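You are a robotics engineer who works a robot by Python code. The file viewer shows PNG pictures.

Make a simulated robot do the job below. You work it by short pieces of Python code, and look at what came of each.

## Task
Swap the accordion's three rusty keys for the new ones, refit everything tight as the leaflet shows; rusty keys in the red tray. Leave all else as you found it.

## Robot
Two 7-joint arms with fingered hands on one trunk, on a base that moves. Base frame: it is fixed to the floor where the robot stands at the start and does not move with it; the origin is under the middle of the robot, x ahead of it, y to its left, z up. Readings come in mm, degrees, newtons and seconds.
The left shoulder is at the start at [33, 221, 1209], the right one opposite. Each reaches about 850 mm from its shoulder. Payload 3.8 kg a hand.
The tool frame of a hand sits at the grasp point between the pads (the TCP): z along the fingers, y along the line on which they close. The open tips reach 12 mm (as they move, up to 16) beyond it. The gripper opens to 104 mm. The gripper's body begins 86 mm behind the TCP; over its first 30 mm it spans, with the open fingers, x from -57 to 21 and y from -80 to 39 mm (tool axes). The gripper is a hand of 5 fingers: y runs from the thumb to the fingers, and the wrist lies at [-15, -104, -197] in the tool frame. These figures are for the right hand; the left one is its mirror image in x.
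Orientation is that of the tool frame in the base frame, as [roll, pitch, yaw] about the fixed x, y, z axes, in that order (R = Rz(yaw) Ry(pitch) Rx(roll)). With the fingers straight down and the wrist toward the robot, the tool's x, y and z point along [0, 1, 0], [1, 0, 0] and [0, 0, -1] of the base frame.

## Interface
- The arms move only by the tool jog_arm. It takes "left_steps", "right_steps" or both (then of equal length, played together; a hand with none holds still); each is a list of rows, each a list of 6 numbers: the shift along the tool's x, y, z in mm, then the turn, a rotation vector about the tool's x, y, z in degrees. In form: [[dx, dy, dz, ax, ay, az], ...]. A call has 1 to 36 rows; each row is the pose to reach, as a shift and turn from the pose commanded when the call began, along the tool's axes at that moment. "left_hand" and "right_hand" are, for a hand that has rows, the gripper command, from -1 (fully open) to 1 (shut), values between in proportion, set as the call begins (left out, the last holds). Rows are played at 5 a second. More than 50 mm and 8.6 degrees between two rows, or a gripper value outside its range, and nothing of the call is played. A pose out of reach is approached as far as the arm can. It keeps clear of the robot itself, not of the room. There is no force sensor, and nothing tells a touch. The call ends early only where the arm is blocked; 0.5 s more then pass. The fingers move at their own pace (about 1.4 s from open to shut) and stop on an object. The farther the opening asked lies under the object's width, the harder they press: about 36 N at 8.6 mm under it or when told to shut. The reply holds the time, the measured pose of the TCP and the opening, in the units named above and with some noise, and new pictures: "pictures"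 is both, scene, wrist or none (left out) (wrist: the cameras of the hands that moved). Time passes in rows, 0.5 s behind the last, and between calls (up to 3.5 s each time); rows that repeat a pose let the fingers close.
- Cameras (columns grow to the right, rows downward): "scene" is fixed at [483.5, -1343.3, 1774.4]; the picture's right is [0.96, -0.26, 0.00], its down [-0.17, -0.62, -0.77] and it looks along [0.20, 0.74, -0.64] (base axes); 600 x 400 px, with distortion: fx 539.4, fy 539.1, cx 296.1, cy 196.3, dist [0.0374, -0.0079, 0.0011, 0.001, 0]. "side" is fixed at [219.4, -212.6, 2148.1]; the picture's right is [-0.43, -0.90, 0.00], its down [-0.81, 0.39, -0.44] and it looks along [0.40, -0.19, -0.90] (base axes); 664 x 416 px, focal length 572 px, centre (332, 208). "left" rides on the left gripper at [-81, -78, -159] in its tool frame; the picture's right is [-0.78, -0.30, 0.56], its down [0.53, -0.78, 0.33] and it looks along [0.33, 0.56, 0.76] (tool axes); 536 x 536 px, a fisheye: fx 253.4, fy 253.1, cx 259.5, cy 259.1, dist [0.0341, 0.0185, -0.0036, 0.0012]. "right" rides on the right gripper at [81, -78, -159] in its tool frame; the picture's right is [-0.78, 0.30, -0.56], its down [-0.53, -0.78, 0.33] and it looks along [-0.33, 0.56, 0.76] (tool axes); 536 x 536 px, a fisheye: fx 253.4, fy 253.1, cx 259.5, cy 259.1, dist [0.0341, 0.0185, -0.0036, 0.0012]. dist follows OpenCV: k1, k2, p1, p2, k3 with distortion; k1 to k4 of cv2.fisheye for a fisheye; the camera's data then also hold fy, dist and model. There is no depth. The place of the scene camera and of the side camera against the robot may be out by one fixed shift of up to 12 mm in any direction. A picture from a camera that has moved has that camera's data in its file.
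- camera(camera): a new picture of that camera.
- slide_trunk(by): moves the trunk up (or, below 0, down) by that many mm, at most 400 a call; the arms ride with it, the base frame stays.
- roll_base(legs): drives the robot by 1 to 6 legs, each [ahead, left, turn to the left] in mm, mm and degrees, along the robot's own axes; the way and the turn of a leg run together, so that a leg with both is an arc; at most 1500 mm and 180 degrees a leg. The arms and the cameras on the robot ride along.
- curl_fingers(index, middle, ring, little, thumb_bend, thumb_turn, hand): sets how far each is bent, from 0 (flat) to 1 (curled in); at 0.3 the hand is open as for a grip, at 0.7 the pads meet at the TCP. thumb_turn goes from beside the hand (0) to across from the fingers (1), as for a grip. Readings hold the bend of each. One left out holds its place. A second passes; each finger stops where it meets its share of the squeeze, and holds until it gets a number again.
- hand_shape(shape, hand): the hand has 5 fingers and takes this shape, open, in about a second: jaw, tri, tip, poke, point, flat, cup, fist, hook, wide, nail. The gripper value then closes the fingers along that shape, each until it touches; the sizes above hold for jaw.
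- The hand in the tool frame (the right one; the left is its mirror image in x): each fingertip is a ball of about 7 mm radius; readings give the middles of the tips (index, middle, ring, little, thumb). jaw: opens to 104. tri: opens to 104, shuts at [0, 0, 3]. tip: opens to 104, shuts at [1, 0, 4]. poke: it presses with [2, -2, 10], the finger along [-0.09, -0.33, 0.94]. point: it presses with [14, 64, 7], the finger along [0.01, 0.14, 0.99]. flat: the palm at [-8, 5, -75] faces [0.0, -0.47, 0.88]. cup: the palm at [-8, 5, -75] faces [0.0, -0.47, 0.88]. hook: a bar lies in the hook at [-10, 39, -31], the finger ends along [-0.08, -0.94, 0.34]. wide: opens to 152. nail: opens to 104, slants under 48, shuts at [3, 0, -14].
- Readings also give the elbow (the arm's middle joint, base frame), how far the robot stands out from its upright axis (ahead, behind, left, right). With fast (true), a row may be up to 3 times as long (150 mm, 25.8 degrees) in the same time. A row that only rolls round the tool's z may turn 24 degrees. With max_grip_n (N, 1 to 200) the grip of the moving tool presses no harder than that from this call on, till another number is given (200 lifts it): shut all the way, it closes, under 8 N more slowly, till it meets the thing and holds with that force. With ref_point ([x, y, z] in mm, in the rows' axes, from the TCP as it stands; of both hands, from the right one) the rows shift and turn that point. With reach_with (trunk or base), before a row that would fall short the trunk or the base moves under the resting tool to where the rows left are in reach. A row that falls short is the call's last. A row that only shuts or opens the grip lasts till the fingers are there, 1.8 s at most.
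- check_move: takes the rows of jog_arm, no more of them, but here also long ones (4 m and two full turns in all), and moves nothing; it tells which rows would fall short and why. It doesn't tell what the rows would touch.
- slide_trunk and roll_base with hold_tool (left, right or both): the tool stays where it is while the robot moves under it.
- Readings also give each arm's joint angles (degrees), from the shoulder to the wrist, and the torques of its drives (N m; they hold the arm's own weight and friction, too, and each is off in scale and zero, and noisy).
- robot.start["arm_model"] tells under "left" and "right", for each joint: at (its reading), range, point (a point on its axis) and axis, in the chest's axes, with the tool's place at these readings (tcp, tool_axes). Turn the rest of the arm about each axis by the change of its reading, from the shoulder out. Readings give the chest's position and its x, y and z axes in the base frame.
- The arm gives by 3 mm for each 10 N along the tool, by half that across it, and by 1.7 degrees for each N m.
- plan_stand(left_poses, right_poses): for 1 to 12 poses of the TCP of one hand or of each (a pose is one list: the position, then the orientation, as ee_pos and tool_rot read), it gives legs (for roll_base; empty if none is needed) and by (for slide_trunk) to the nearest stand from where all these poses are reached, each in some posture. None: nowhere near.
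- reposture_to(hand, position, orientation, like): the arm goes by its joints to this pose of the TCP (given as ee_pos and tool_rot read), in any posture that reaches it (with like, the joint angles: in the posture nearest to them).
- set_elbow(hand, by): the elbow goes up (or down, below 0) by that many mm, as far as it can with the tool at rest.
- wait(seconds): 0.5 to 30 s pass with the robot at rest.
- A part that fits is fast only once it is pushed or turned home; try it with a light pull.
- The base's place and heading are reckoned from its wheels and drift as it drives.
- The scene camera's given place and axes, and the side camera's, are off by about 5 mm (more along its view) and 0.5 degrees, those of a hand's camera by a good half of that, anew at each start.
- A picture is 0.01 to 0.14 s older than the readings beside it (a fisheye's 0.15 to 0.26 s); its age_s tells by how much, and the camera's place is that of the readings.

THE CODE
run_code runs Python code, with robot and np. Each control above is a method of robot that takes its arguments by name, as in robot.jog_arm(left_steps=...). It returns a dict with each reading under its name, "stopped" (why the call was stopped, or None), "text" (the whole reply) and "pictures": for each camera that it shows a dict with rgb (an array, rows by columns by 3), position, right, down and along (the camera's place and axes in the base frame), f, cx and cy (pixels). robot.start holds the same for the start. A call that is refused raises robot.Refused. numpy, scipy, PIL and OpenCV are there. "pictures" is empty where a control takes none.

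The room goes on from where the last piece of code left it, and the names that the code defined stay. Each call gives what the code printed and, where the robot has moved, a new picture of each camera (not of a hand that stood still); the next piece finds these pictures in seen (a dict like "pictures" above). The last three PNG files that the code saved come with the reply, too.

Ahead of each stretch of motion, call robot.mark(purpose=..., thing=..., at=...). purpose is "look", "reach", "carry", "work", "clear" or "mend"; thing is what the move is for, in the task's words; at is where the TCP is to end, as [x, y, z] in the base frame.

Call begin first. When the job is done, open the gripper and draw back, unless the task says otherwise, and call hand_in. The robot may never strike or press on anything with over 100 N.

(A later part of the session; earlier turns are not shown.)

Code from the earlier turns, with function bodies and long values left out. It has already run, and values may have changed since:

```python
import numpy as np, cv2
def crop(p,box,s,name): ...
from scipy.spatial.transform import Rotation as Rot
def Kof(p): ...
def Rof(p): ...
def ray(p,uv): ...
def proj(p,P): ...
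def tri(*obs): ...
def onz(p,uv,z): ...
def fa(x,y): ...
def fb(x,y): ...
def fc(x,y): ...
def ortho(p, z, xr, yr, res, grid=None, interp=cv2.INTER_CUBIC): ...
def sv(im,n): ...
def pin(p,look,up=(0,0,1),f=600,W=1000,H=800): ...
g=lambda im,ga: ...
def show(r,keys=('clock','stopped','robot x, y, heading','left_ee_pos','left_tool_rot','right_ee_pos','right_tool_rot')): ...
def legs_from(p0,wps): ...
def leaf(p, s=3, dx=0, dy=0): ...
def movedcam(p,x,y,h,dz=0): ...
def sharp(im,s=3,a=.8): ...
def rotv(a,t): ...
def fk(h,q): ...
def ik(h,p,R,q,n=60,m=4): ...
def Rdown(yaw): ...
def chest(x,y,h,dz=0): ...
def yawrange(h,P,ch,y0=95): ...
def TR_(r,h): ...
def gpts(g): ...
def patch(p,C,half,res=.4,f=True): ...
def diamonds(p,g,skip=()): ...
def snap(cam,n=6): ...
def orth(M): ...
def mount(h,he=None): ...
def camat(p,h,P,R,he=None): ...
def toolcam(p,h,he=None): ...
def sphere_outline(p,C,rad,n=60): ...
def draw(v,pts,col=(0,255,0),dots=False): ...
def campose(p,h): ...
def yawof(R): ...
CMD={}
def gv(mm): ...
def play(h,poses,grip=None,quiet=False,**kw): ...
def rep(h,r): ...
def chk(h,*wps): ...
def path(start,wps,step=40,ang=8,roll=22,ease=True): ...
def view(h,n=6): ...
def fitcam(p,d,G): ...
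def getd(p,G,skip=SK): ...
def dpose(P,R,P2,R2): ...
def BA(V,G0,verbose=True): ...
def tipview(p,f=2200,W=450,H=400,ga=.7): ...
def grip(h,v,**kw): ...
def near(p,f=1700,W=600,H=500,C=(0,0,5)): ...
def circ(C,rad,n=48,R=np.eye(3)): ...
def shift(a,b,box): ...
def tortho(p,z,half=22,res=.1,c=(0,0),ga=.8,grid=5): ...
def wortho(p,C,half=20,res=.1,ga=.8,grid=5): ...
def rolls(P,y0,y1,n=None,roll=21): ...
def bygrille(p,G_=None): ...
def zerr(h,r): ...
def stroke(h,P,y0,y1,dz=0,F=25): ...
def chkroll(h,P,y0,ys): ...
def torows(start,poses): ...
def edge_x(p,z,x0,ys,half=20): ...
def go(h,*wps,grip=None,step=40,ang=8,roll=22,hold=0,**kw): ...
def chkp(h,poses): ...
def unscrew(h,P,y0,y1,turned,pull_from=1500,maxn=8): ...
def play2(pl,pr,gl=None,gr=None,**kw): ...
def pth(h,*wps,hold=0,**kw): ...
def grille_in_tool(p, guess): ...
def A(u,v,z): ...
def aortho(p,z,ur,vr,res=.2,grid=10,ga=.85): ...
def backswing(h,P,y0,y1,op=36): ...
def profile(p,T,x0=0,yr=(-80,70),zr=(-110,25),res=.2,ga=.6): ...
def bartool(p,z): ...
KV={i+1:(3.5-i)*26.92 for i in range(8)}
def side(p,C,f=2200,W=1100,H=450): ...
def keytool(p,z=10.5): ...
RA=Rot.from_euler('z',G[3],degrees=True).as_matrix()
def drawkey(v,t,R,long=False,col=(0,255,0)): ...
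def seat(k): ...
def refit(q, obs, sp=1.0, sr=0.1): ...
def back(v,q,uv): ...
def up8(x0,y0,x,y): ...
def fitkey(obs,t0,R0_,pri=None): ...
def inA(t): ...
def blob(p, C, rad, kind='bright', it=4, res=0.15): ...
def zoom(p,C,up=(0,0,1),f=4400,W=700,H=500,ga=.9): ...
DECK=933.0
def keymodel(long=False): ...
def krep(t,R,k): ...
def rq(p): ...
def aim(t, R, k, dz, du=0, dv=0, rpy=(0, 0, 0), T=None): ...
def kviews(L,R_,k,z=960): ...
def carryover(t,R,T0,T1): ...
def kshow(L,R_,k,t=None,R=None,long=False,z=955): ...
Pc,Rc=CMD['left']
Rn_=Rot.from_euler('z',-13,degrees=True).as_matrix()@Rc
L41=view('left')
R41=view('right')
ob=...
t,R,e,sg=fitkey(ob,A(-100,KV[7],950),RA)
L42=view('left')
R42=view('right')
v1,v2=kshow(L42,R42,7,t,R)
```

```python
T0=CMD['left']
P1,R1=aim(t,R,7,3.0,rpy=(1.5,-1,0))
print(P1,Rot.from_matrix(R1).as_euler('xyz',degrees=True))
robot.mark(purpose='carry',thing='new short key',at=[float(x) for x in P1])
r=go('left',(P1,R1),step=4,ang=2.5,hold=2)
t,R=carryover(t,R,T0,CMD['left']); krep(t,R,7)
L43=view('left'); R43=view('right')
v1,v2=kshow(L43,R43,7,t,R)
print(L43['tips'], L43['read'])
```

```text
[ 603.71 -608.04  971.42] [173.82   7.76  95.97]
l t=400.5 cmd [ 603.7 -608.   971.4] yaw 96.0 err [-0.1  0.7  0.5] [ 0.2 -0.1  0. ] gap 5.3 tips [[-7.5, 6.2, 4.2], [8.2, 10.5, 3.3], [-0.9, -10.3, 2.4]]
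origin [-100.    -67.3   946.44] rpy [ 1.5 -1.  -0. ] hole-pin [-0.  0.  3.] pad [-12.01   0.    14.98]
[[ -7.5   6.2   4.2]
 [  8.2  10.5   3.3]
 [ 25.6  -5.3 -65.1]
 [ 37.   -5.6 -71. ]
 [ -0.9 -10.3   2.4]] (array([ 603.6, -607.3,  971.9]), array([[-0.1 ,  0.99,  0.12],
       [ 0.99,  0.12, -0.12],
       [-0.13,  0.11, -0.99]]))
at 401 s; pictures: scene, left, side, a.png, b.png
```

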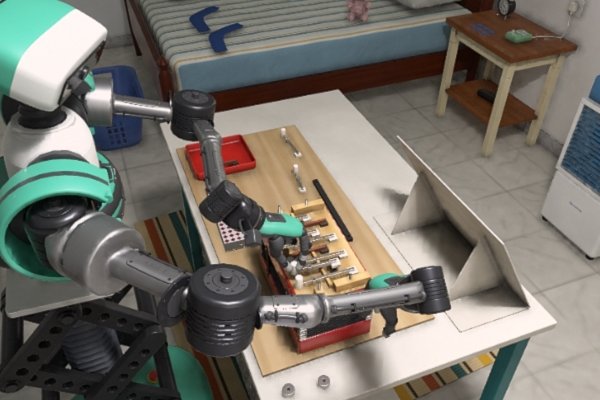

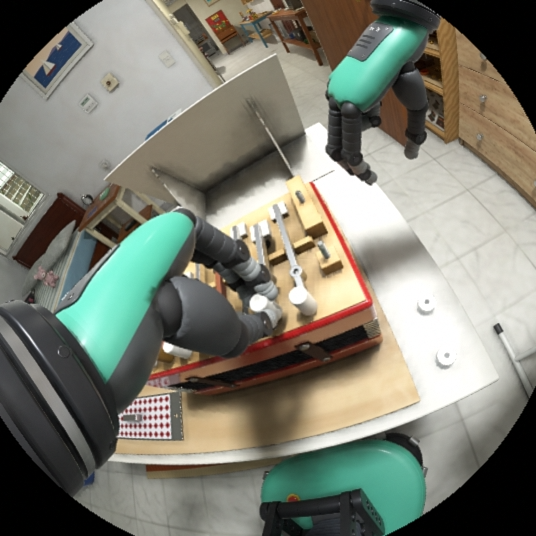

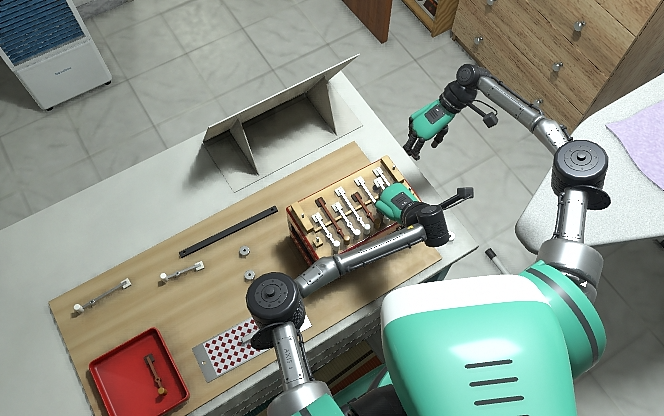

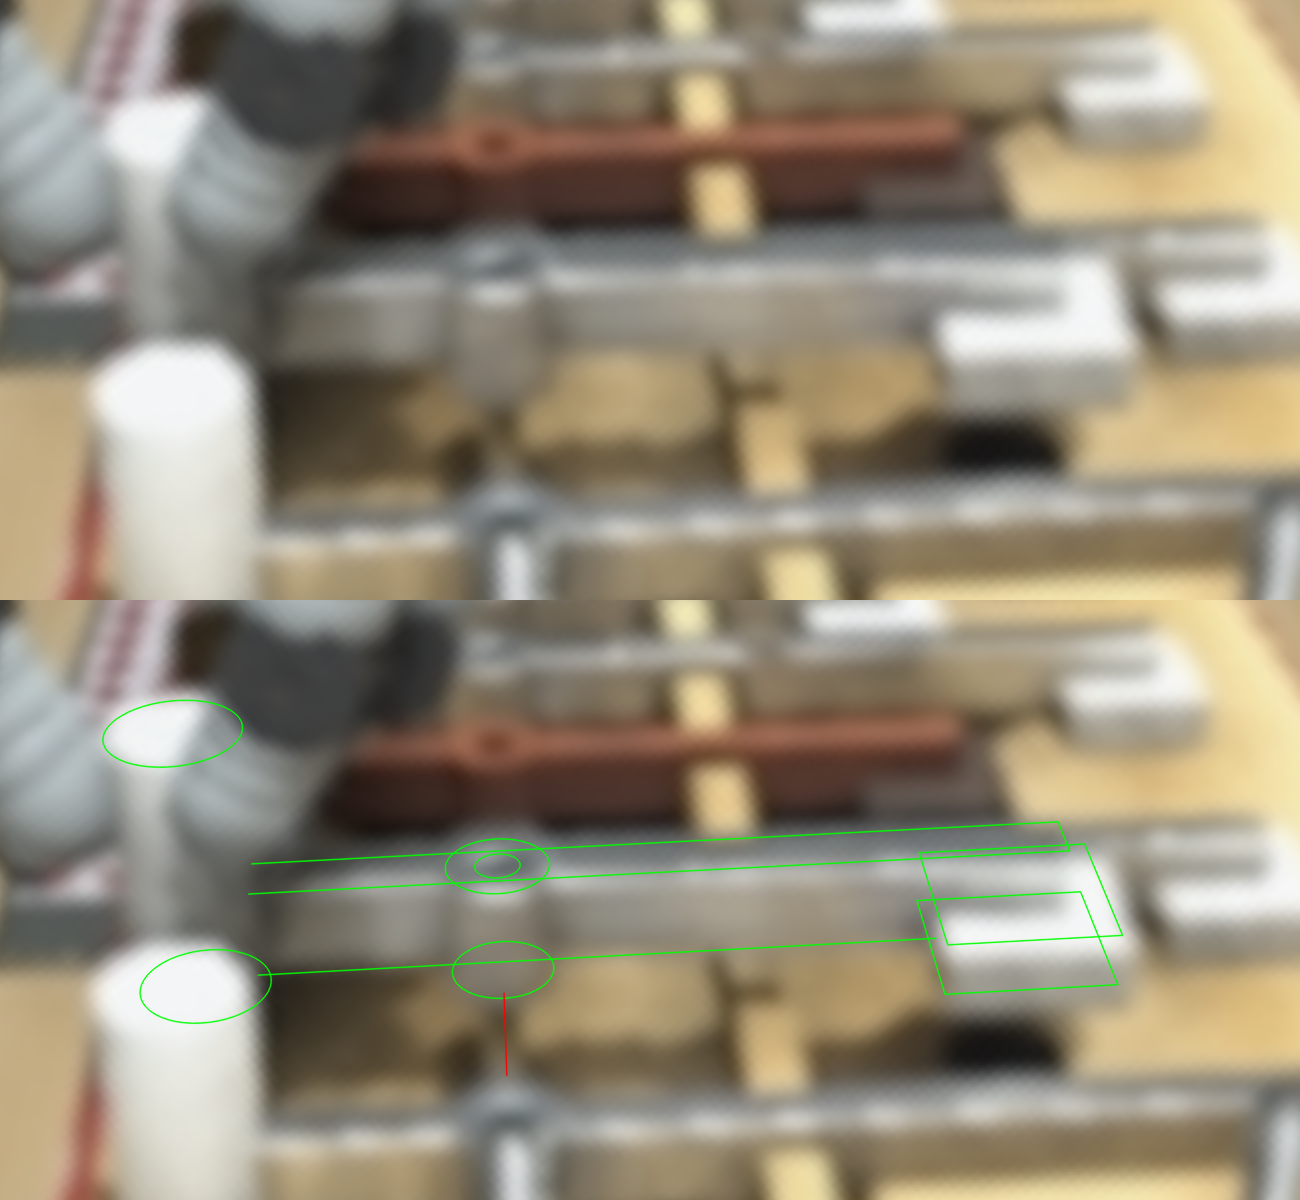

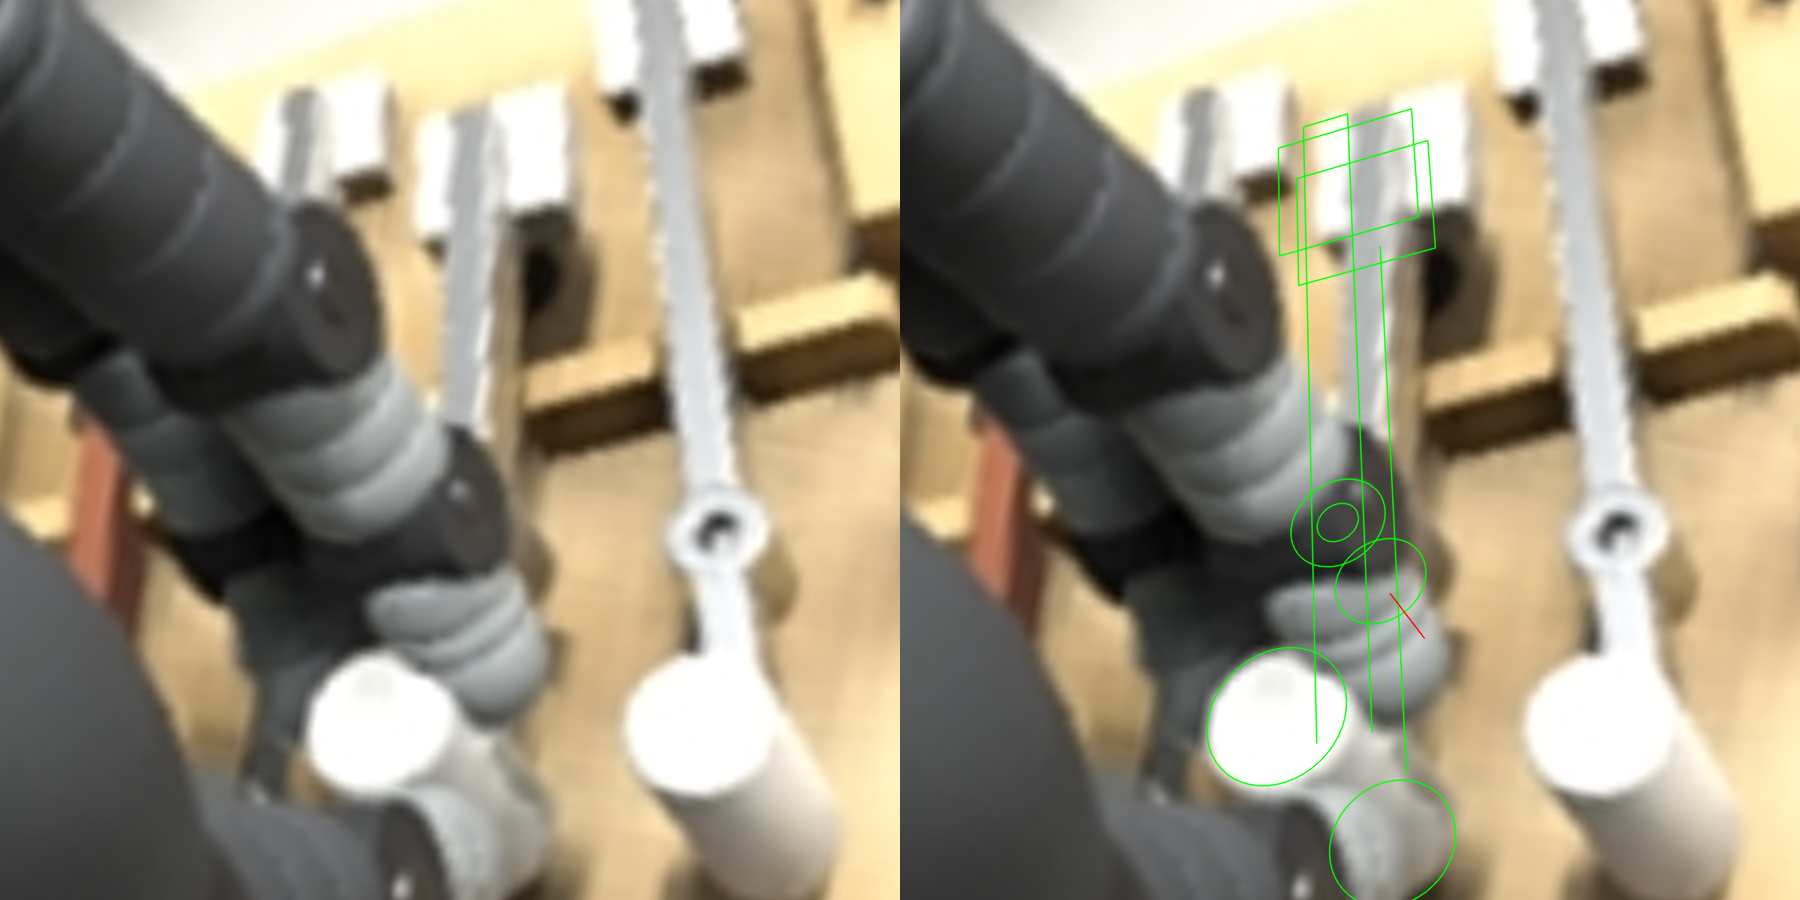

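```python
obs=[(v1,(32,0,13.2),(497,260),3),(v1,(78.7,-9.3,6.3),(948,352),8),(v1,(97.3,-9.3,6.3),(1135,348),6),(v1,(78.7,-9.3,0),(952,408),6),(v1,(97.3,-9.3,0),(1128,402),6),(v1,(0,0,31),(175,128),8),
(v2,(97.3,-9.3,6.3),(565,83),4),(v2,(78.7,-9.3,6.3),(575,198),4),(v2,(78.7,9.3,6.3),(416,237),4),(v2,(97.3,9.3,6.3),(417,118),4),(v2,(0,0,31),(381,722),2.5),(v2,(55,0,13.2),(462,380),(3,60))]
obs=[(v,X,np.array(uv,float),np.array(s,float)) for v,X,uv,s in obs]
t2,R2,res,sd=fitkey(obs,t,R); print(res.round(1),sd); krep(t2,R2,7)
v1,v2=kshow(L43,R43,7,t2,R2)
```

```text
[-1.5  2.8 -0.   0.8 -0.8  0.7 -0.9  0.  -0.3  0.  -1.5  0.3 -1.2 -0.1 -3.7 -0.2  0.4 -2.3  1.5 -0.8 -0.8 -1.3  0.3 -0.7] [0.23 0.76 0.36 1.37 0.25 0.39]
origin [-100.05  -67.7   947.06] rpy [ 2.08 -2.3  -4.29] hole-pin [-0.16 -2.79  4.35] pad [-12.37  -6.97  17.6 ]
at 401 s; pictures: a.png, b.png
```

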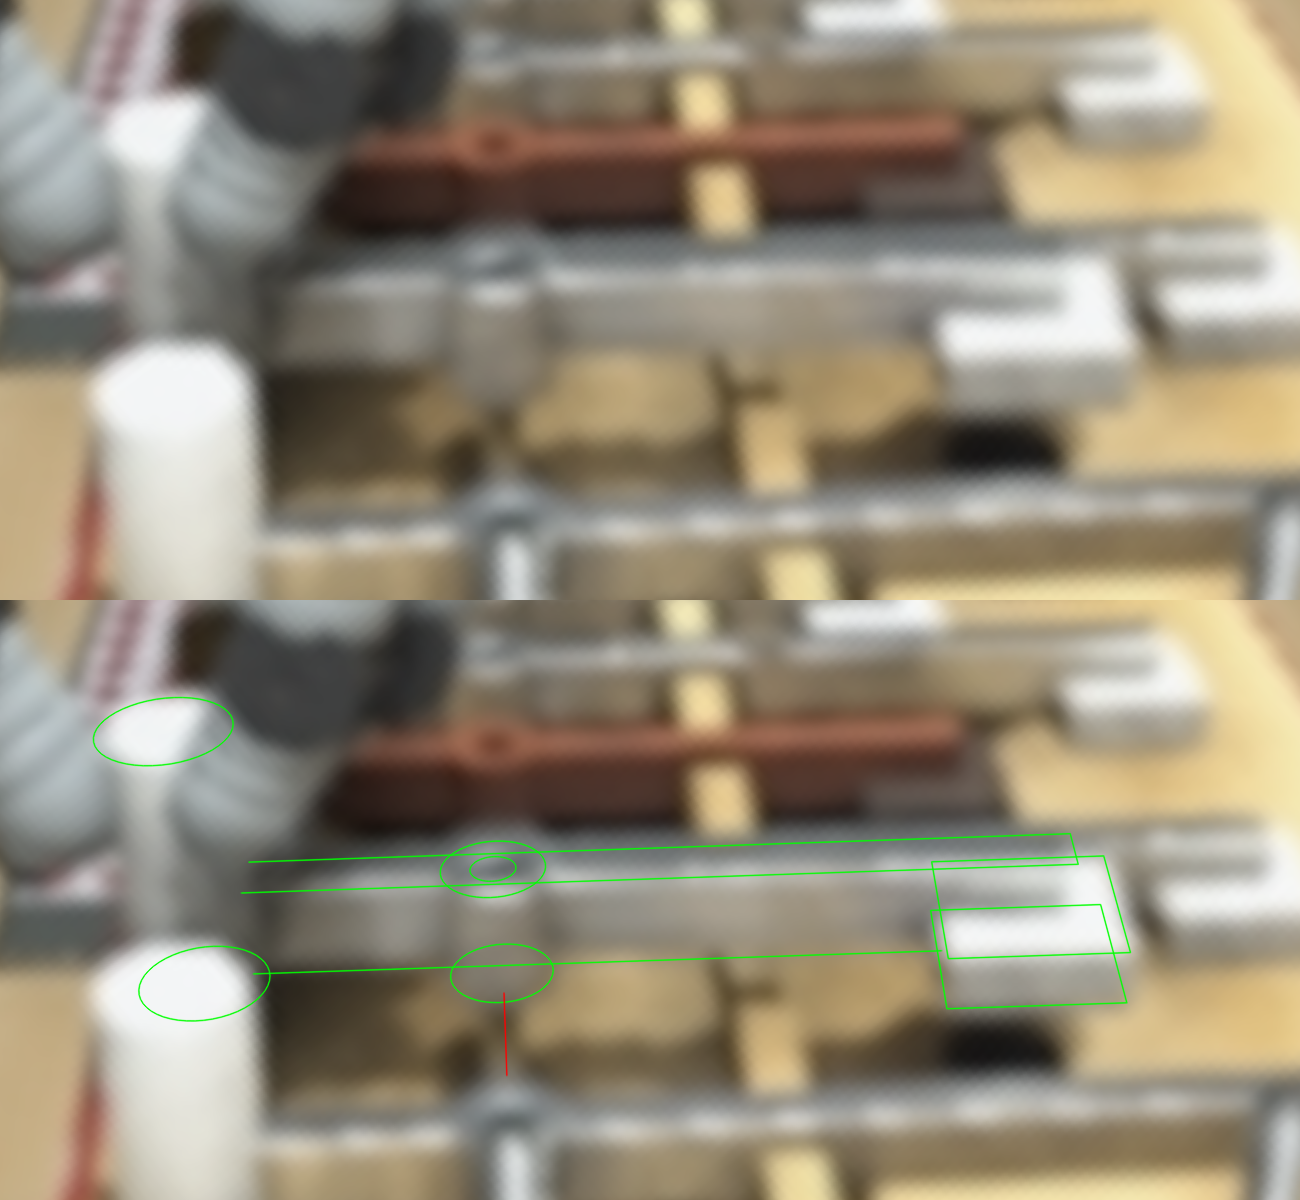

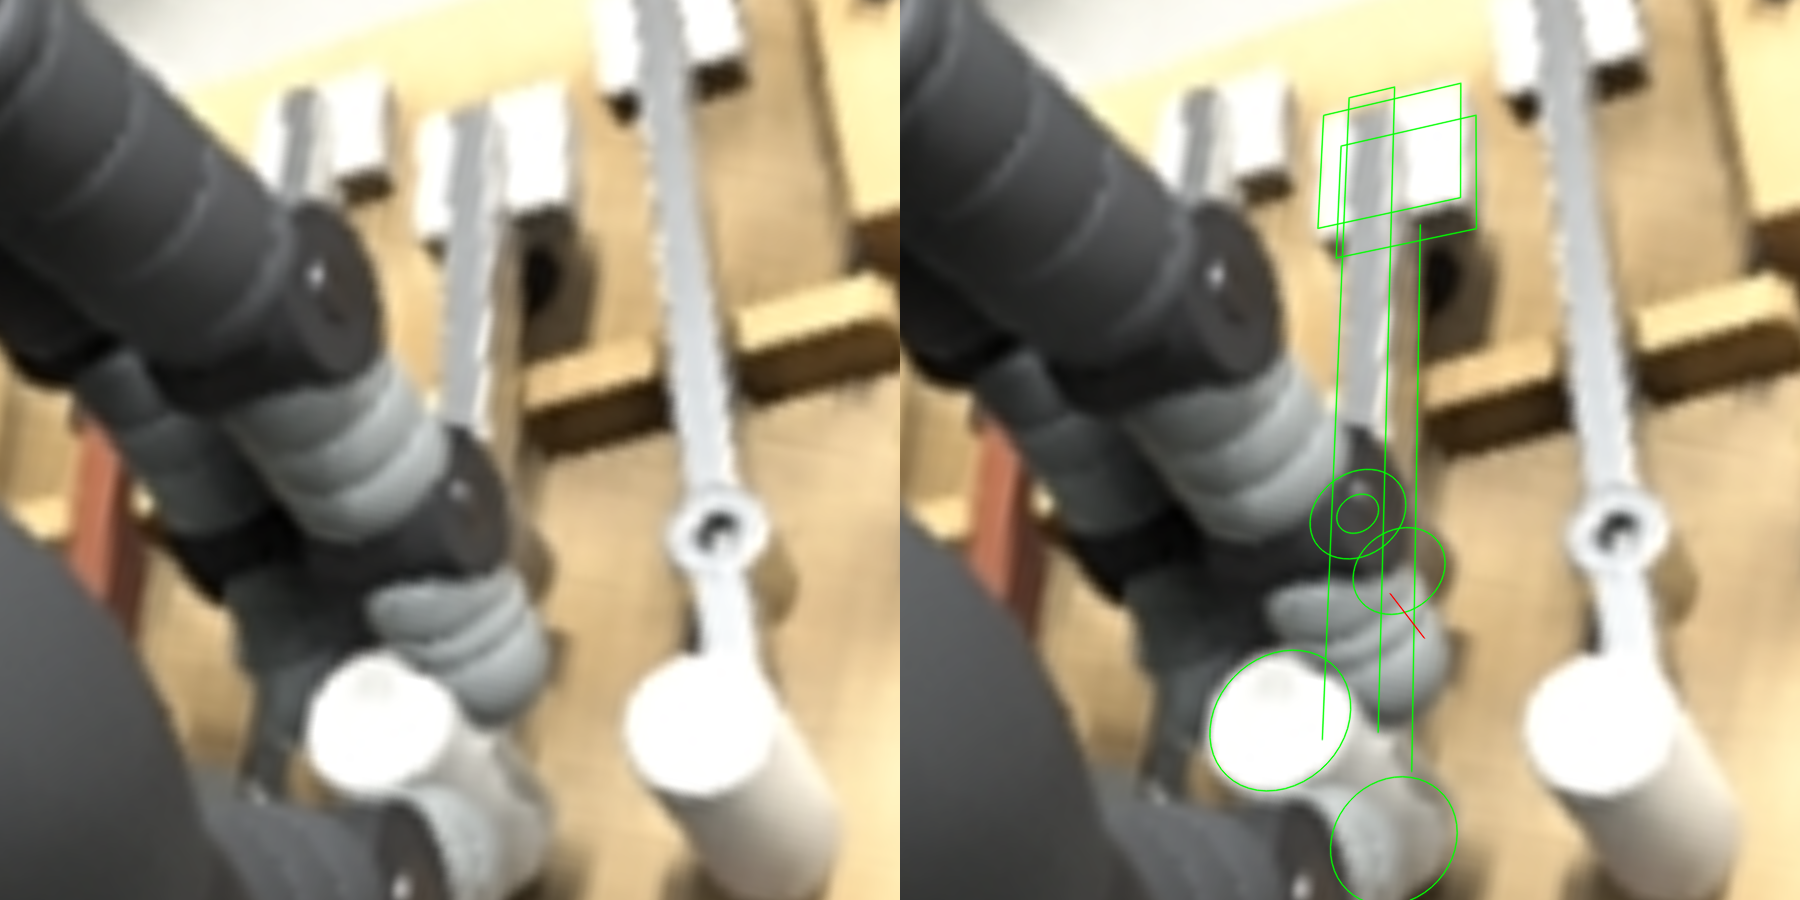

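```python
v1,v2=kviews(L43,R43,7,955)
for v in (v1,v2):
    drawkey(v,*seat(8),True,(0,0,255)); drawkey(v,*seat(6),True,(0,0,255)); drawkey(v,*seat(5),False,(0,200,255))
    for k in (7,):
        draw(v,circ(A(-12,KV[k],DECK),5),(255,0,0))
sv(v1['rgb'],'a.png'); sv(v2['rgb'],'b.png')
```

```text
at 401 s; pictures: a.png, b.png
```

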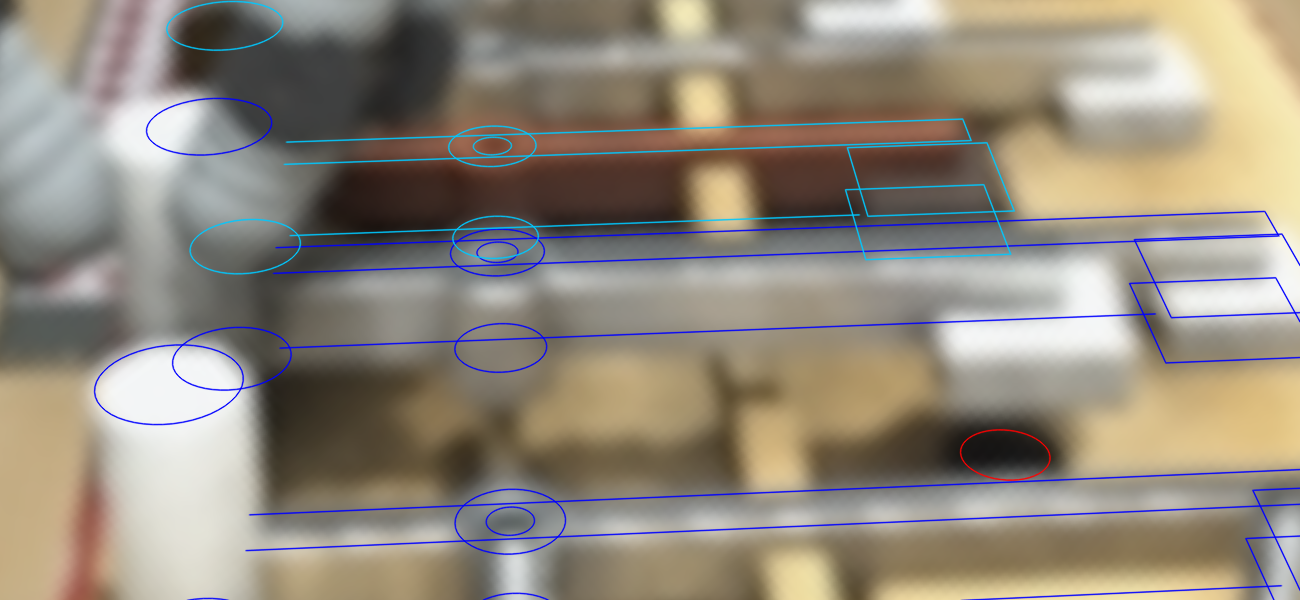

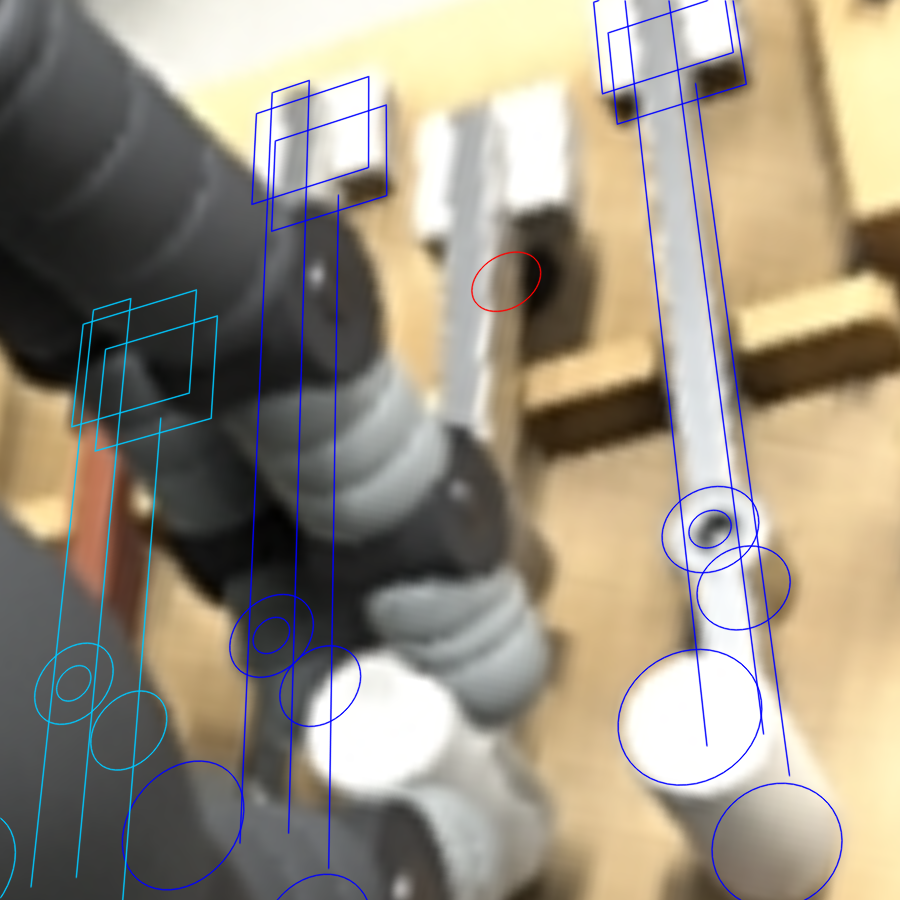

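```python
t,R=t2+RA@np.array([0,0.9,0]),R2
T0=CMD['left']
P1,R1=aim(t,R,7,2.0,rpy=(1,-1.5,0.5))
print(P1,Rot.from_matrix(R1).as_euler('xyz',degrees=True))
r=go('left',(P1,R1),step=3,ang=2.5,hold=2)
t,R=carryover(t,R,T0,CMD['left']); krep(t,R,7)
L44=view('left'); R44=view('right')
def kshow2(L,R_,k,t,R,long=False,nb=True):
    v1,v2=kviews(L,R_,k,955); raw=[v1['rgb'].copy(),v2['rgb'].copy()]
    for v in(v1,v2):
        if t is not None: drawkey(v,t,R,long)
        draw(v,np.array([A(-68,KV[k],933),A(-68,KV[k],944)]),(255,0,0))
        for j in (k-1,k+1):
            if 1<=j<=8:
                for l in keymodel(j%2==0)[:4:1]+keymodel(j%2==0)[-1:]: draw(v,l@RA.T+seat(j)[0],(0,0,255))
    sv(np.vstack([raw[0],v1['rgb']]),'a.png'); sv(np.hstack([raw[1],v2['rgb']]),'b.png'); return v1,v2
v1,v2=kshow2(L44,R44,7,t,R)
print(L44['tips'], L44['read'])
```

```text
[ 604.29 -608.55  969.59] [174.79   8.71 100.86]
l t=401.6 cmd [ 604.3 -608.6  969.6] yaw 100.9 err [-0.2 -0.1 -1.5] [0.2 0.1 0. ] gap 5.3 tips [[-7.5, 6.2, 4.2], [8.2, 10.5, 3.3], [-0.9, -10.3, 2.4]]
origin [-99.99 -67.58 945.16] rpy [ 1.  -1.5  0.5] hole-pin [0. 0. 2.] pad [-12.02   0.49  14.47]
[[ -7.5   6.2   4.2]
 [  8.2  10.5   3.3]
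 [ 25.6  -5.3 -65.1]
 [ 37.   -5.6 -71. ]
 [ -0.9 -10.3   2.4]] (array([ 604.1, -608.7,  968.1]), array([[-0.19,  0.98,  0.12],
       [ 0.97,  0.2 , -0.13],
       [-0.15,  0.09, -0.99]]))
at 402 s; pictures: scene, left, side, a.png, b.png
```

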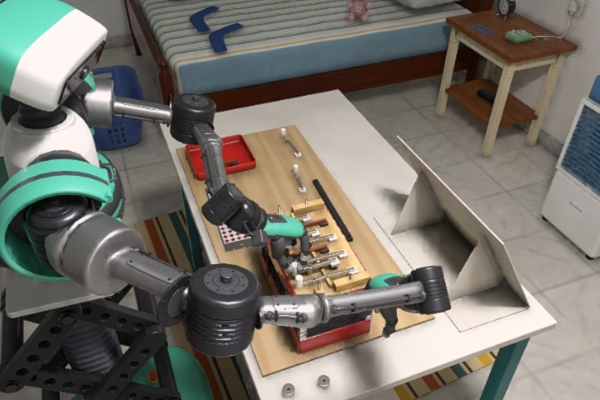

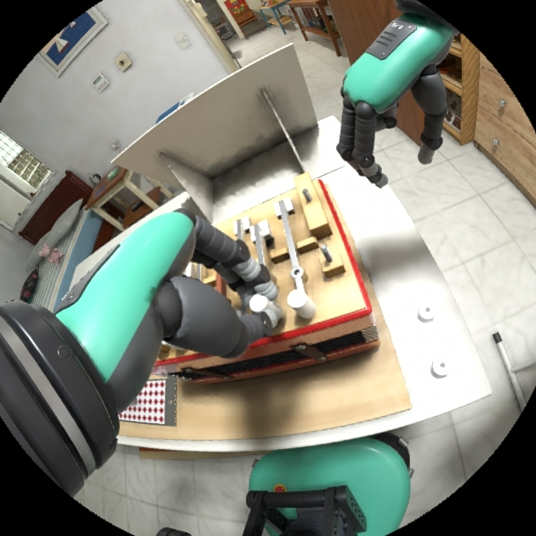

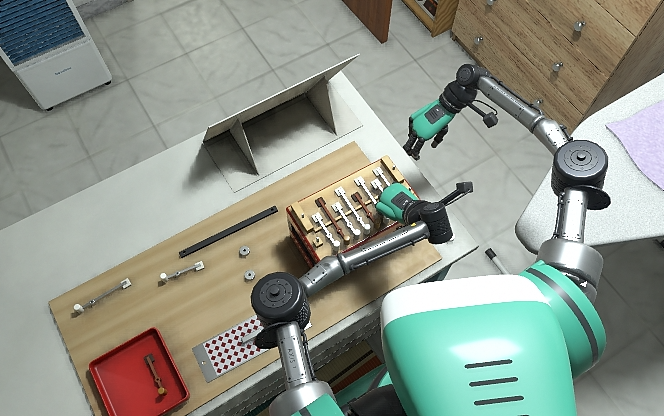

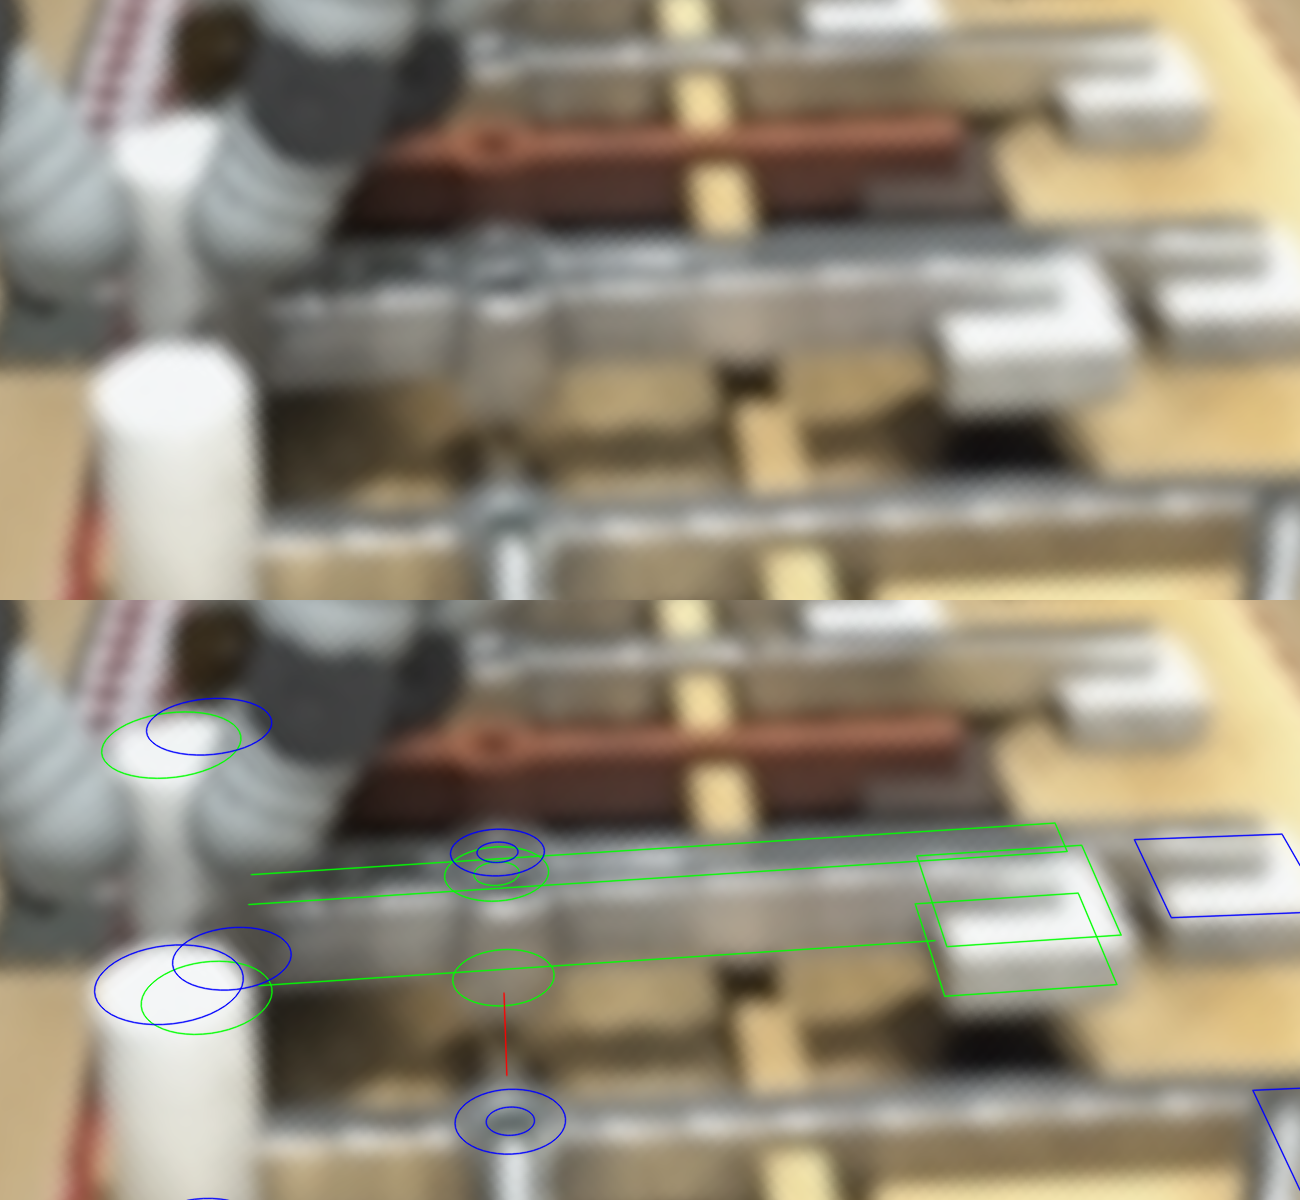

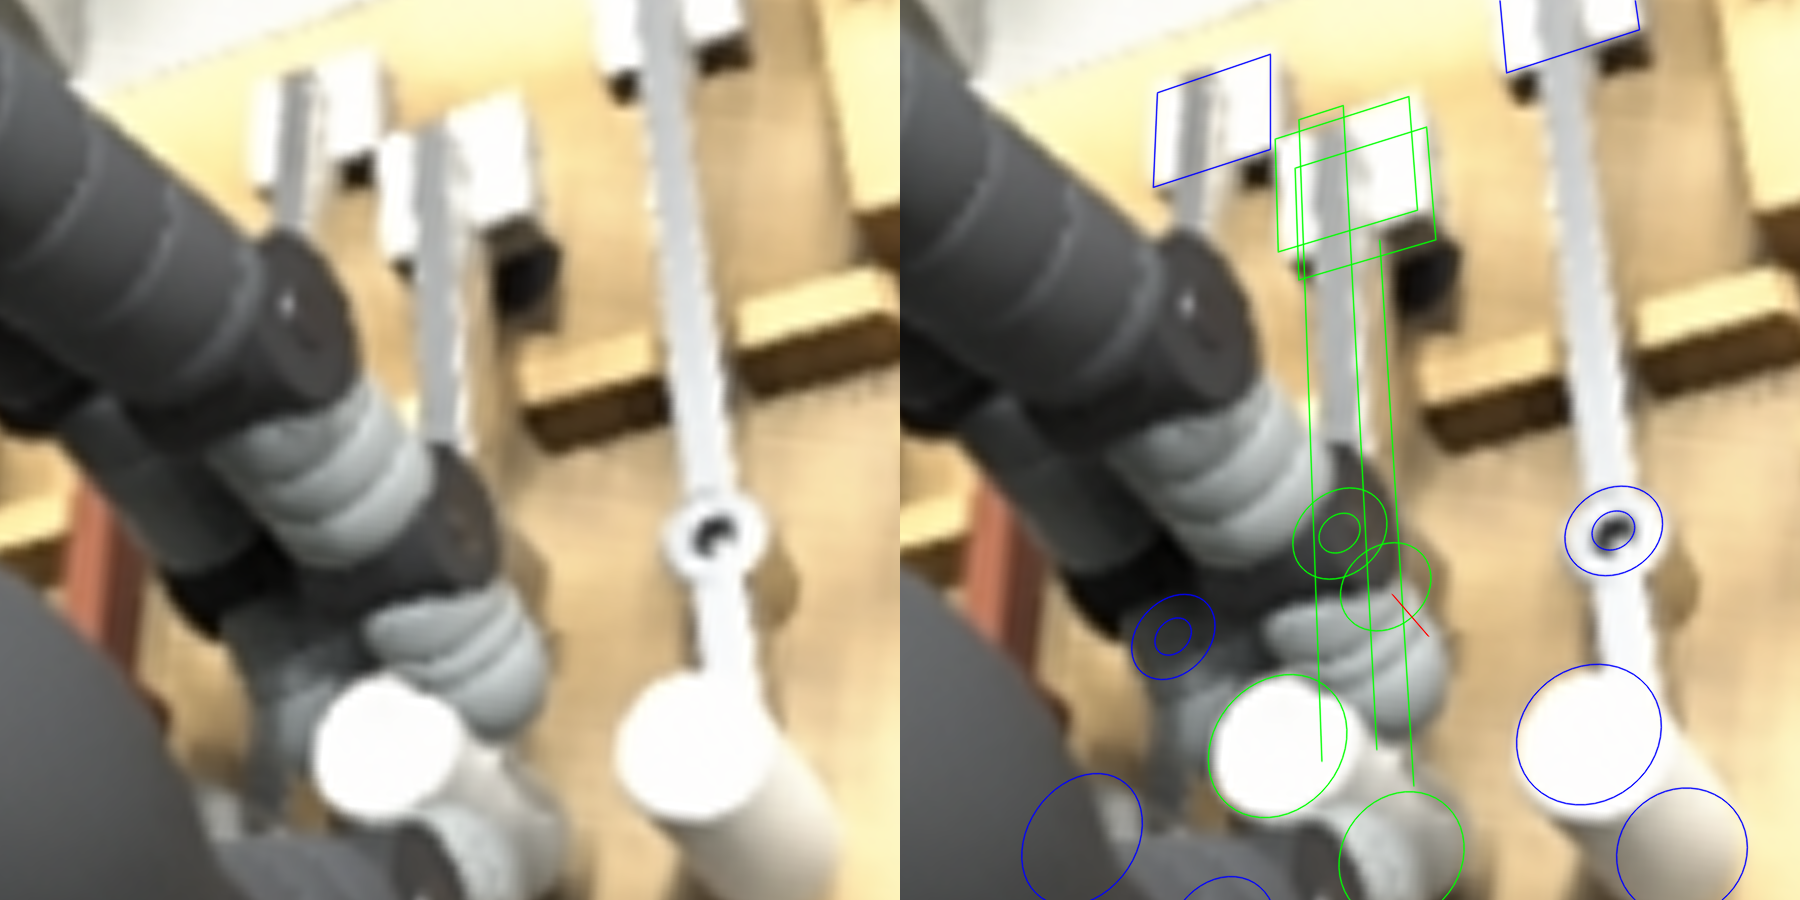

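```python
T0=CMD['left']; P1=T0[0]+[0,0,-12.0]
robot.mark(purpose='carry',thing='new short key',at=[float(x) for x in P1])
r=go('left',(P1,T0[1]),step=2.5,hold=2)
t,R=carryover(t,R,T0,CMD['left']); krep(t,R,7)
L45=view('left'); R45=view('right')
v1,v2=kshow2(L45,R45,7,*seat(7))
print(L45['tips'], L45['read'])
```

```text
l t=403.1 cmd [ 604.3 -608.6  957.6] yaw 100.9 err [-1.4 -0.9  1.2] [ 0.  -0.2 -0. ] gap 6.5 tips [[-8.1, 7.1, 2.9], [10.2, 8.8, 2.7], [0.3, -11.7, 2.7]]
origin [-99.99 -67.58 933.16] rpy [ 1.  -1.5  0.5] hole-pin [  0.   0. -10.] pad [-12.02   0.49   2.47]
[[ -8.1   7.1   2.9]
 [ 10.2   8.8   2.7]
 [ 25.6  -5.3 -65.1]
 [ 37.   -5.6 -71. ]
 [  0.3 -11.7   2.7]] (array([ 602.9, -609.5,  958.8]), array([[-0.19,  0.98,  0.12],
       [ 0.97,  0.2 , -0.13],
       [-0.15,  0.09, -0.98]]))
at 403 s; pictures: scene, left, side, a.png, b.png
```

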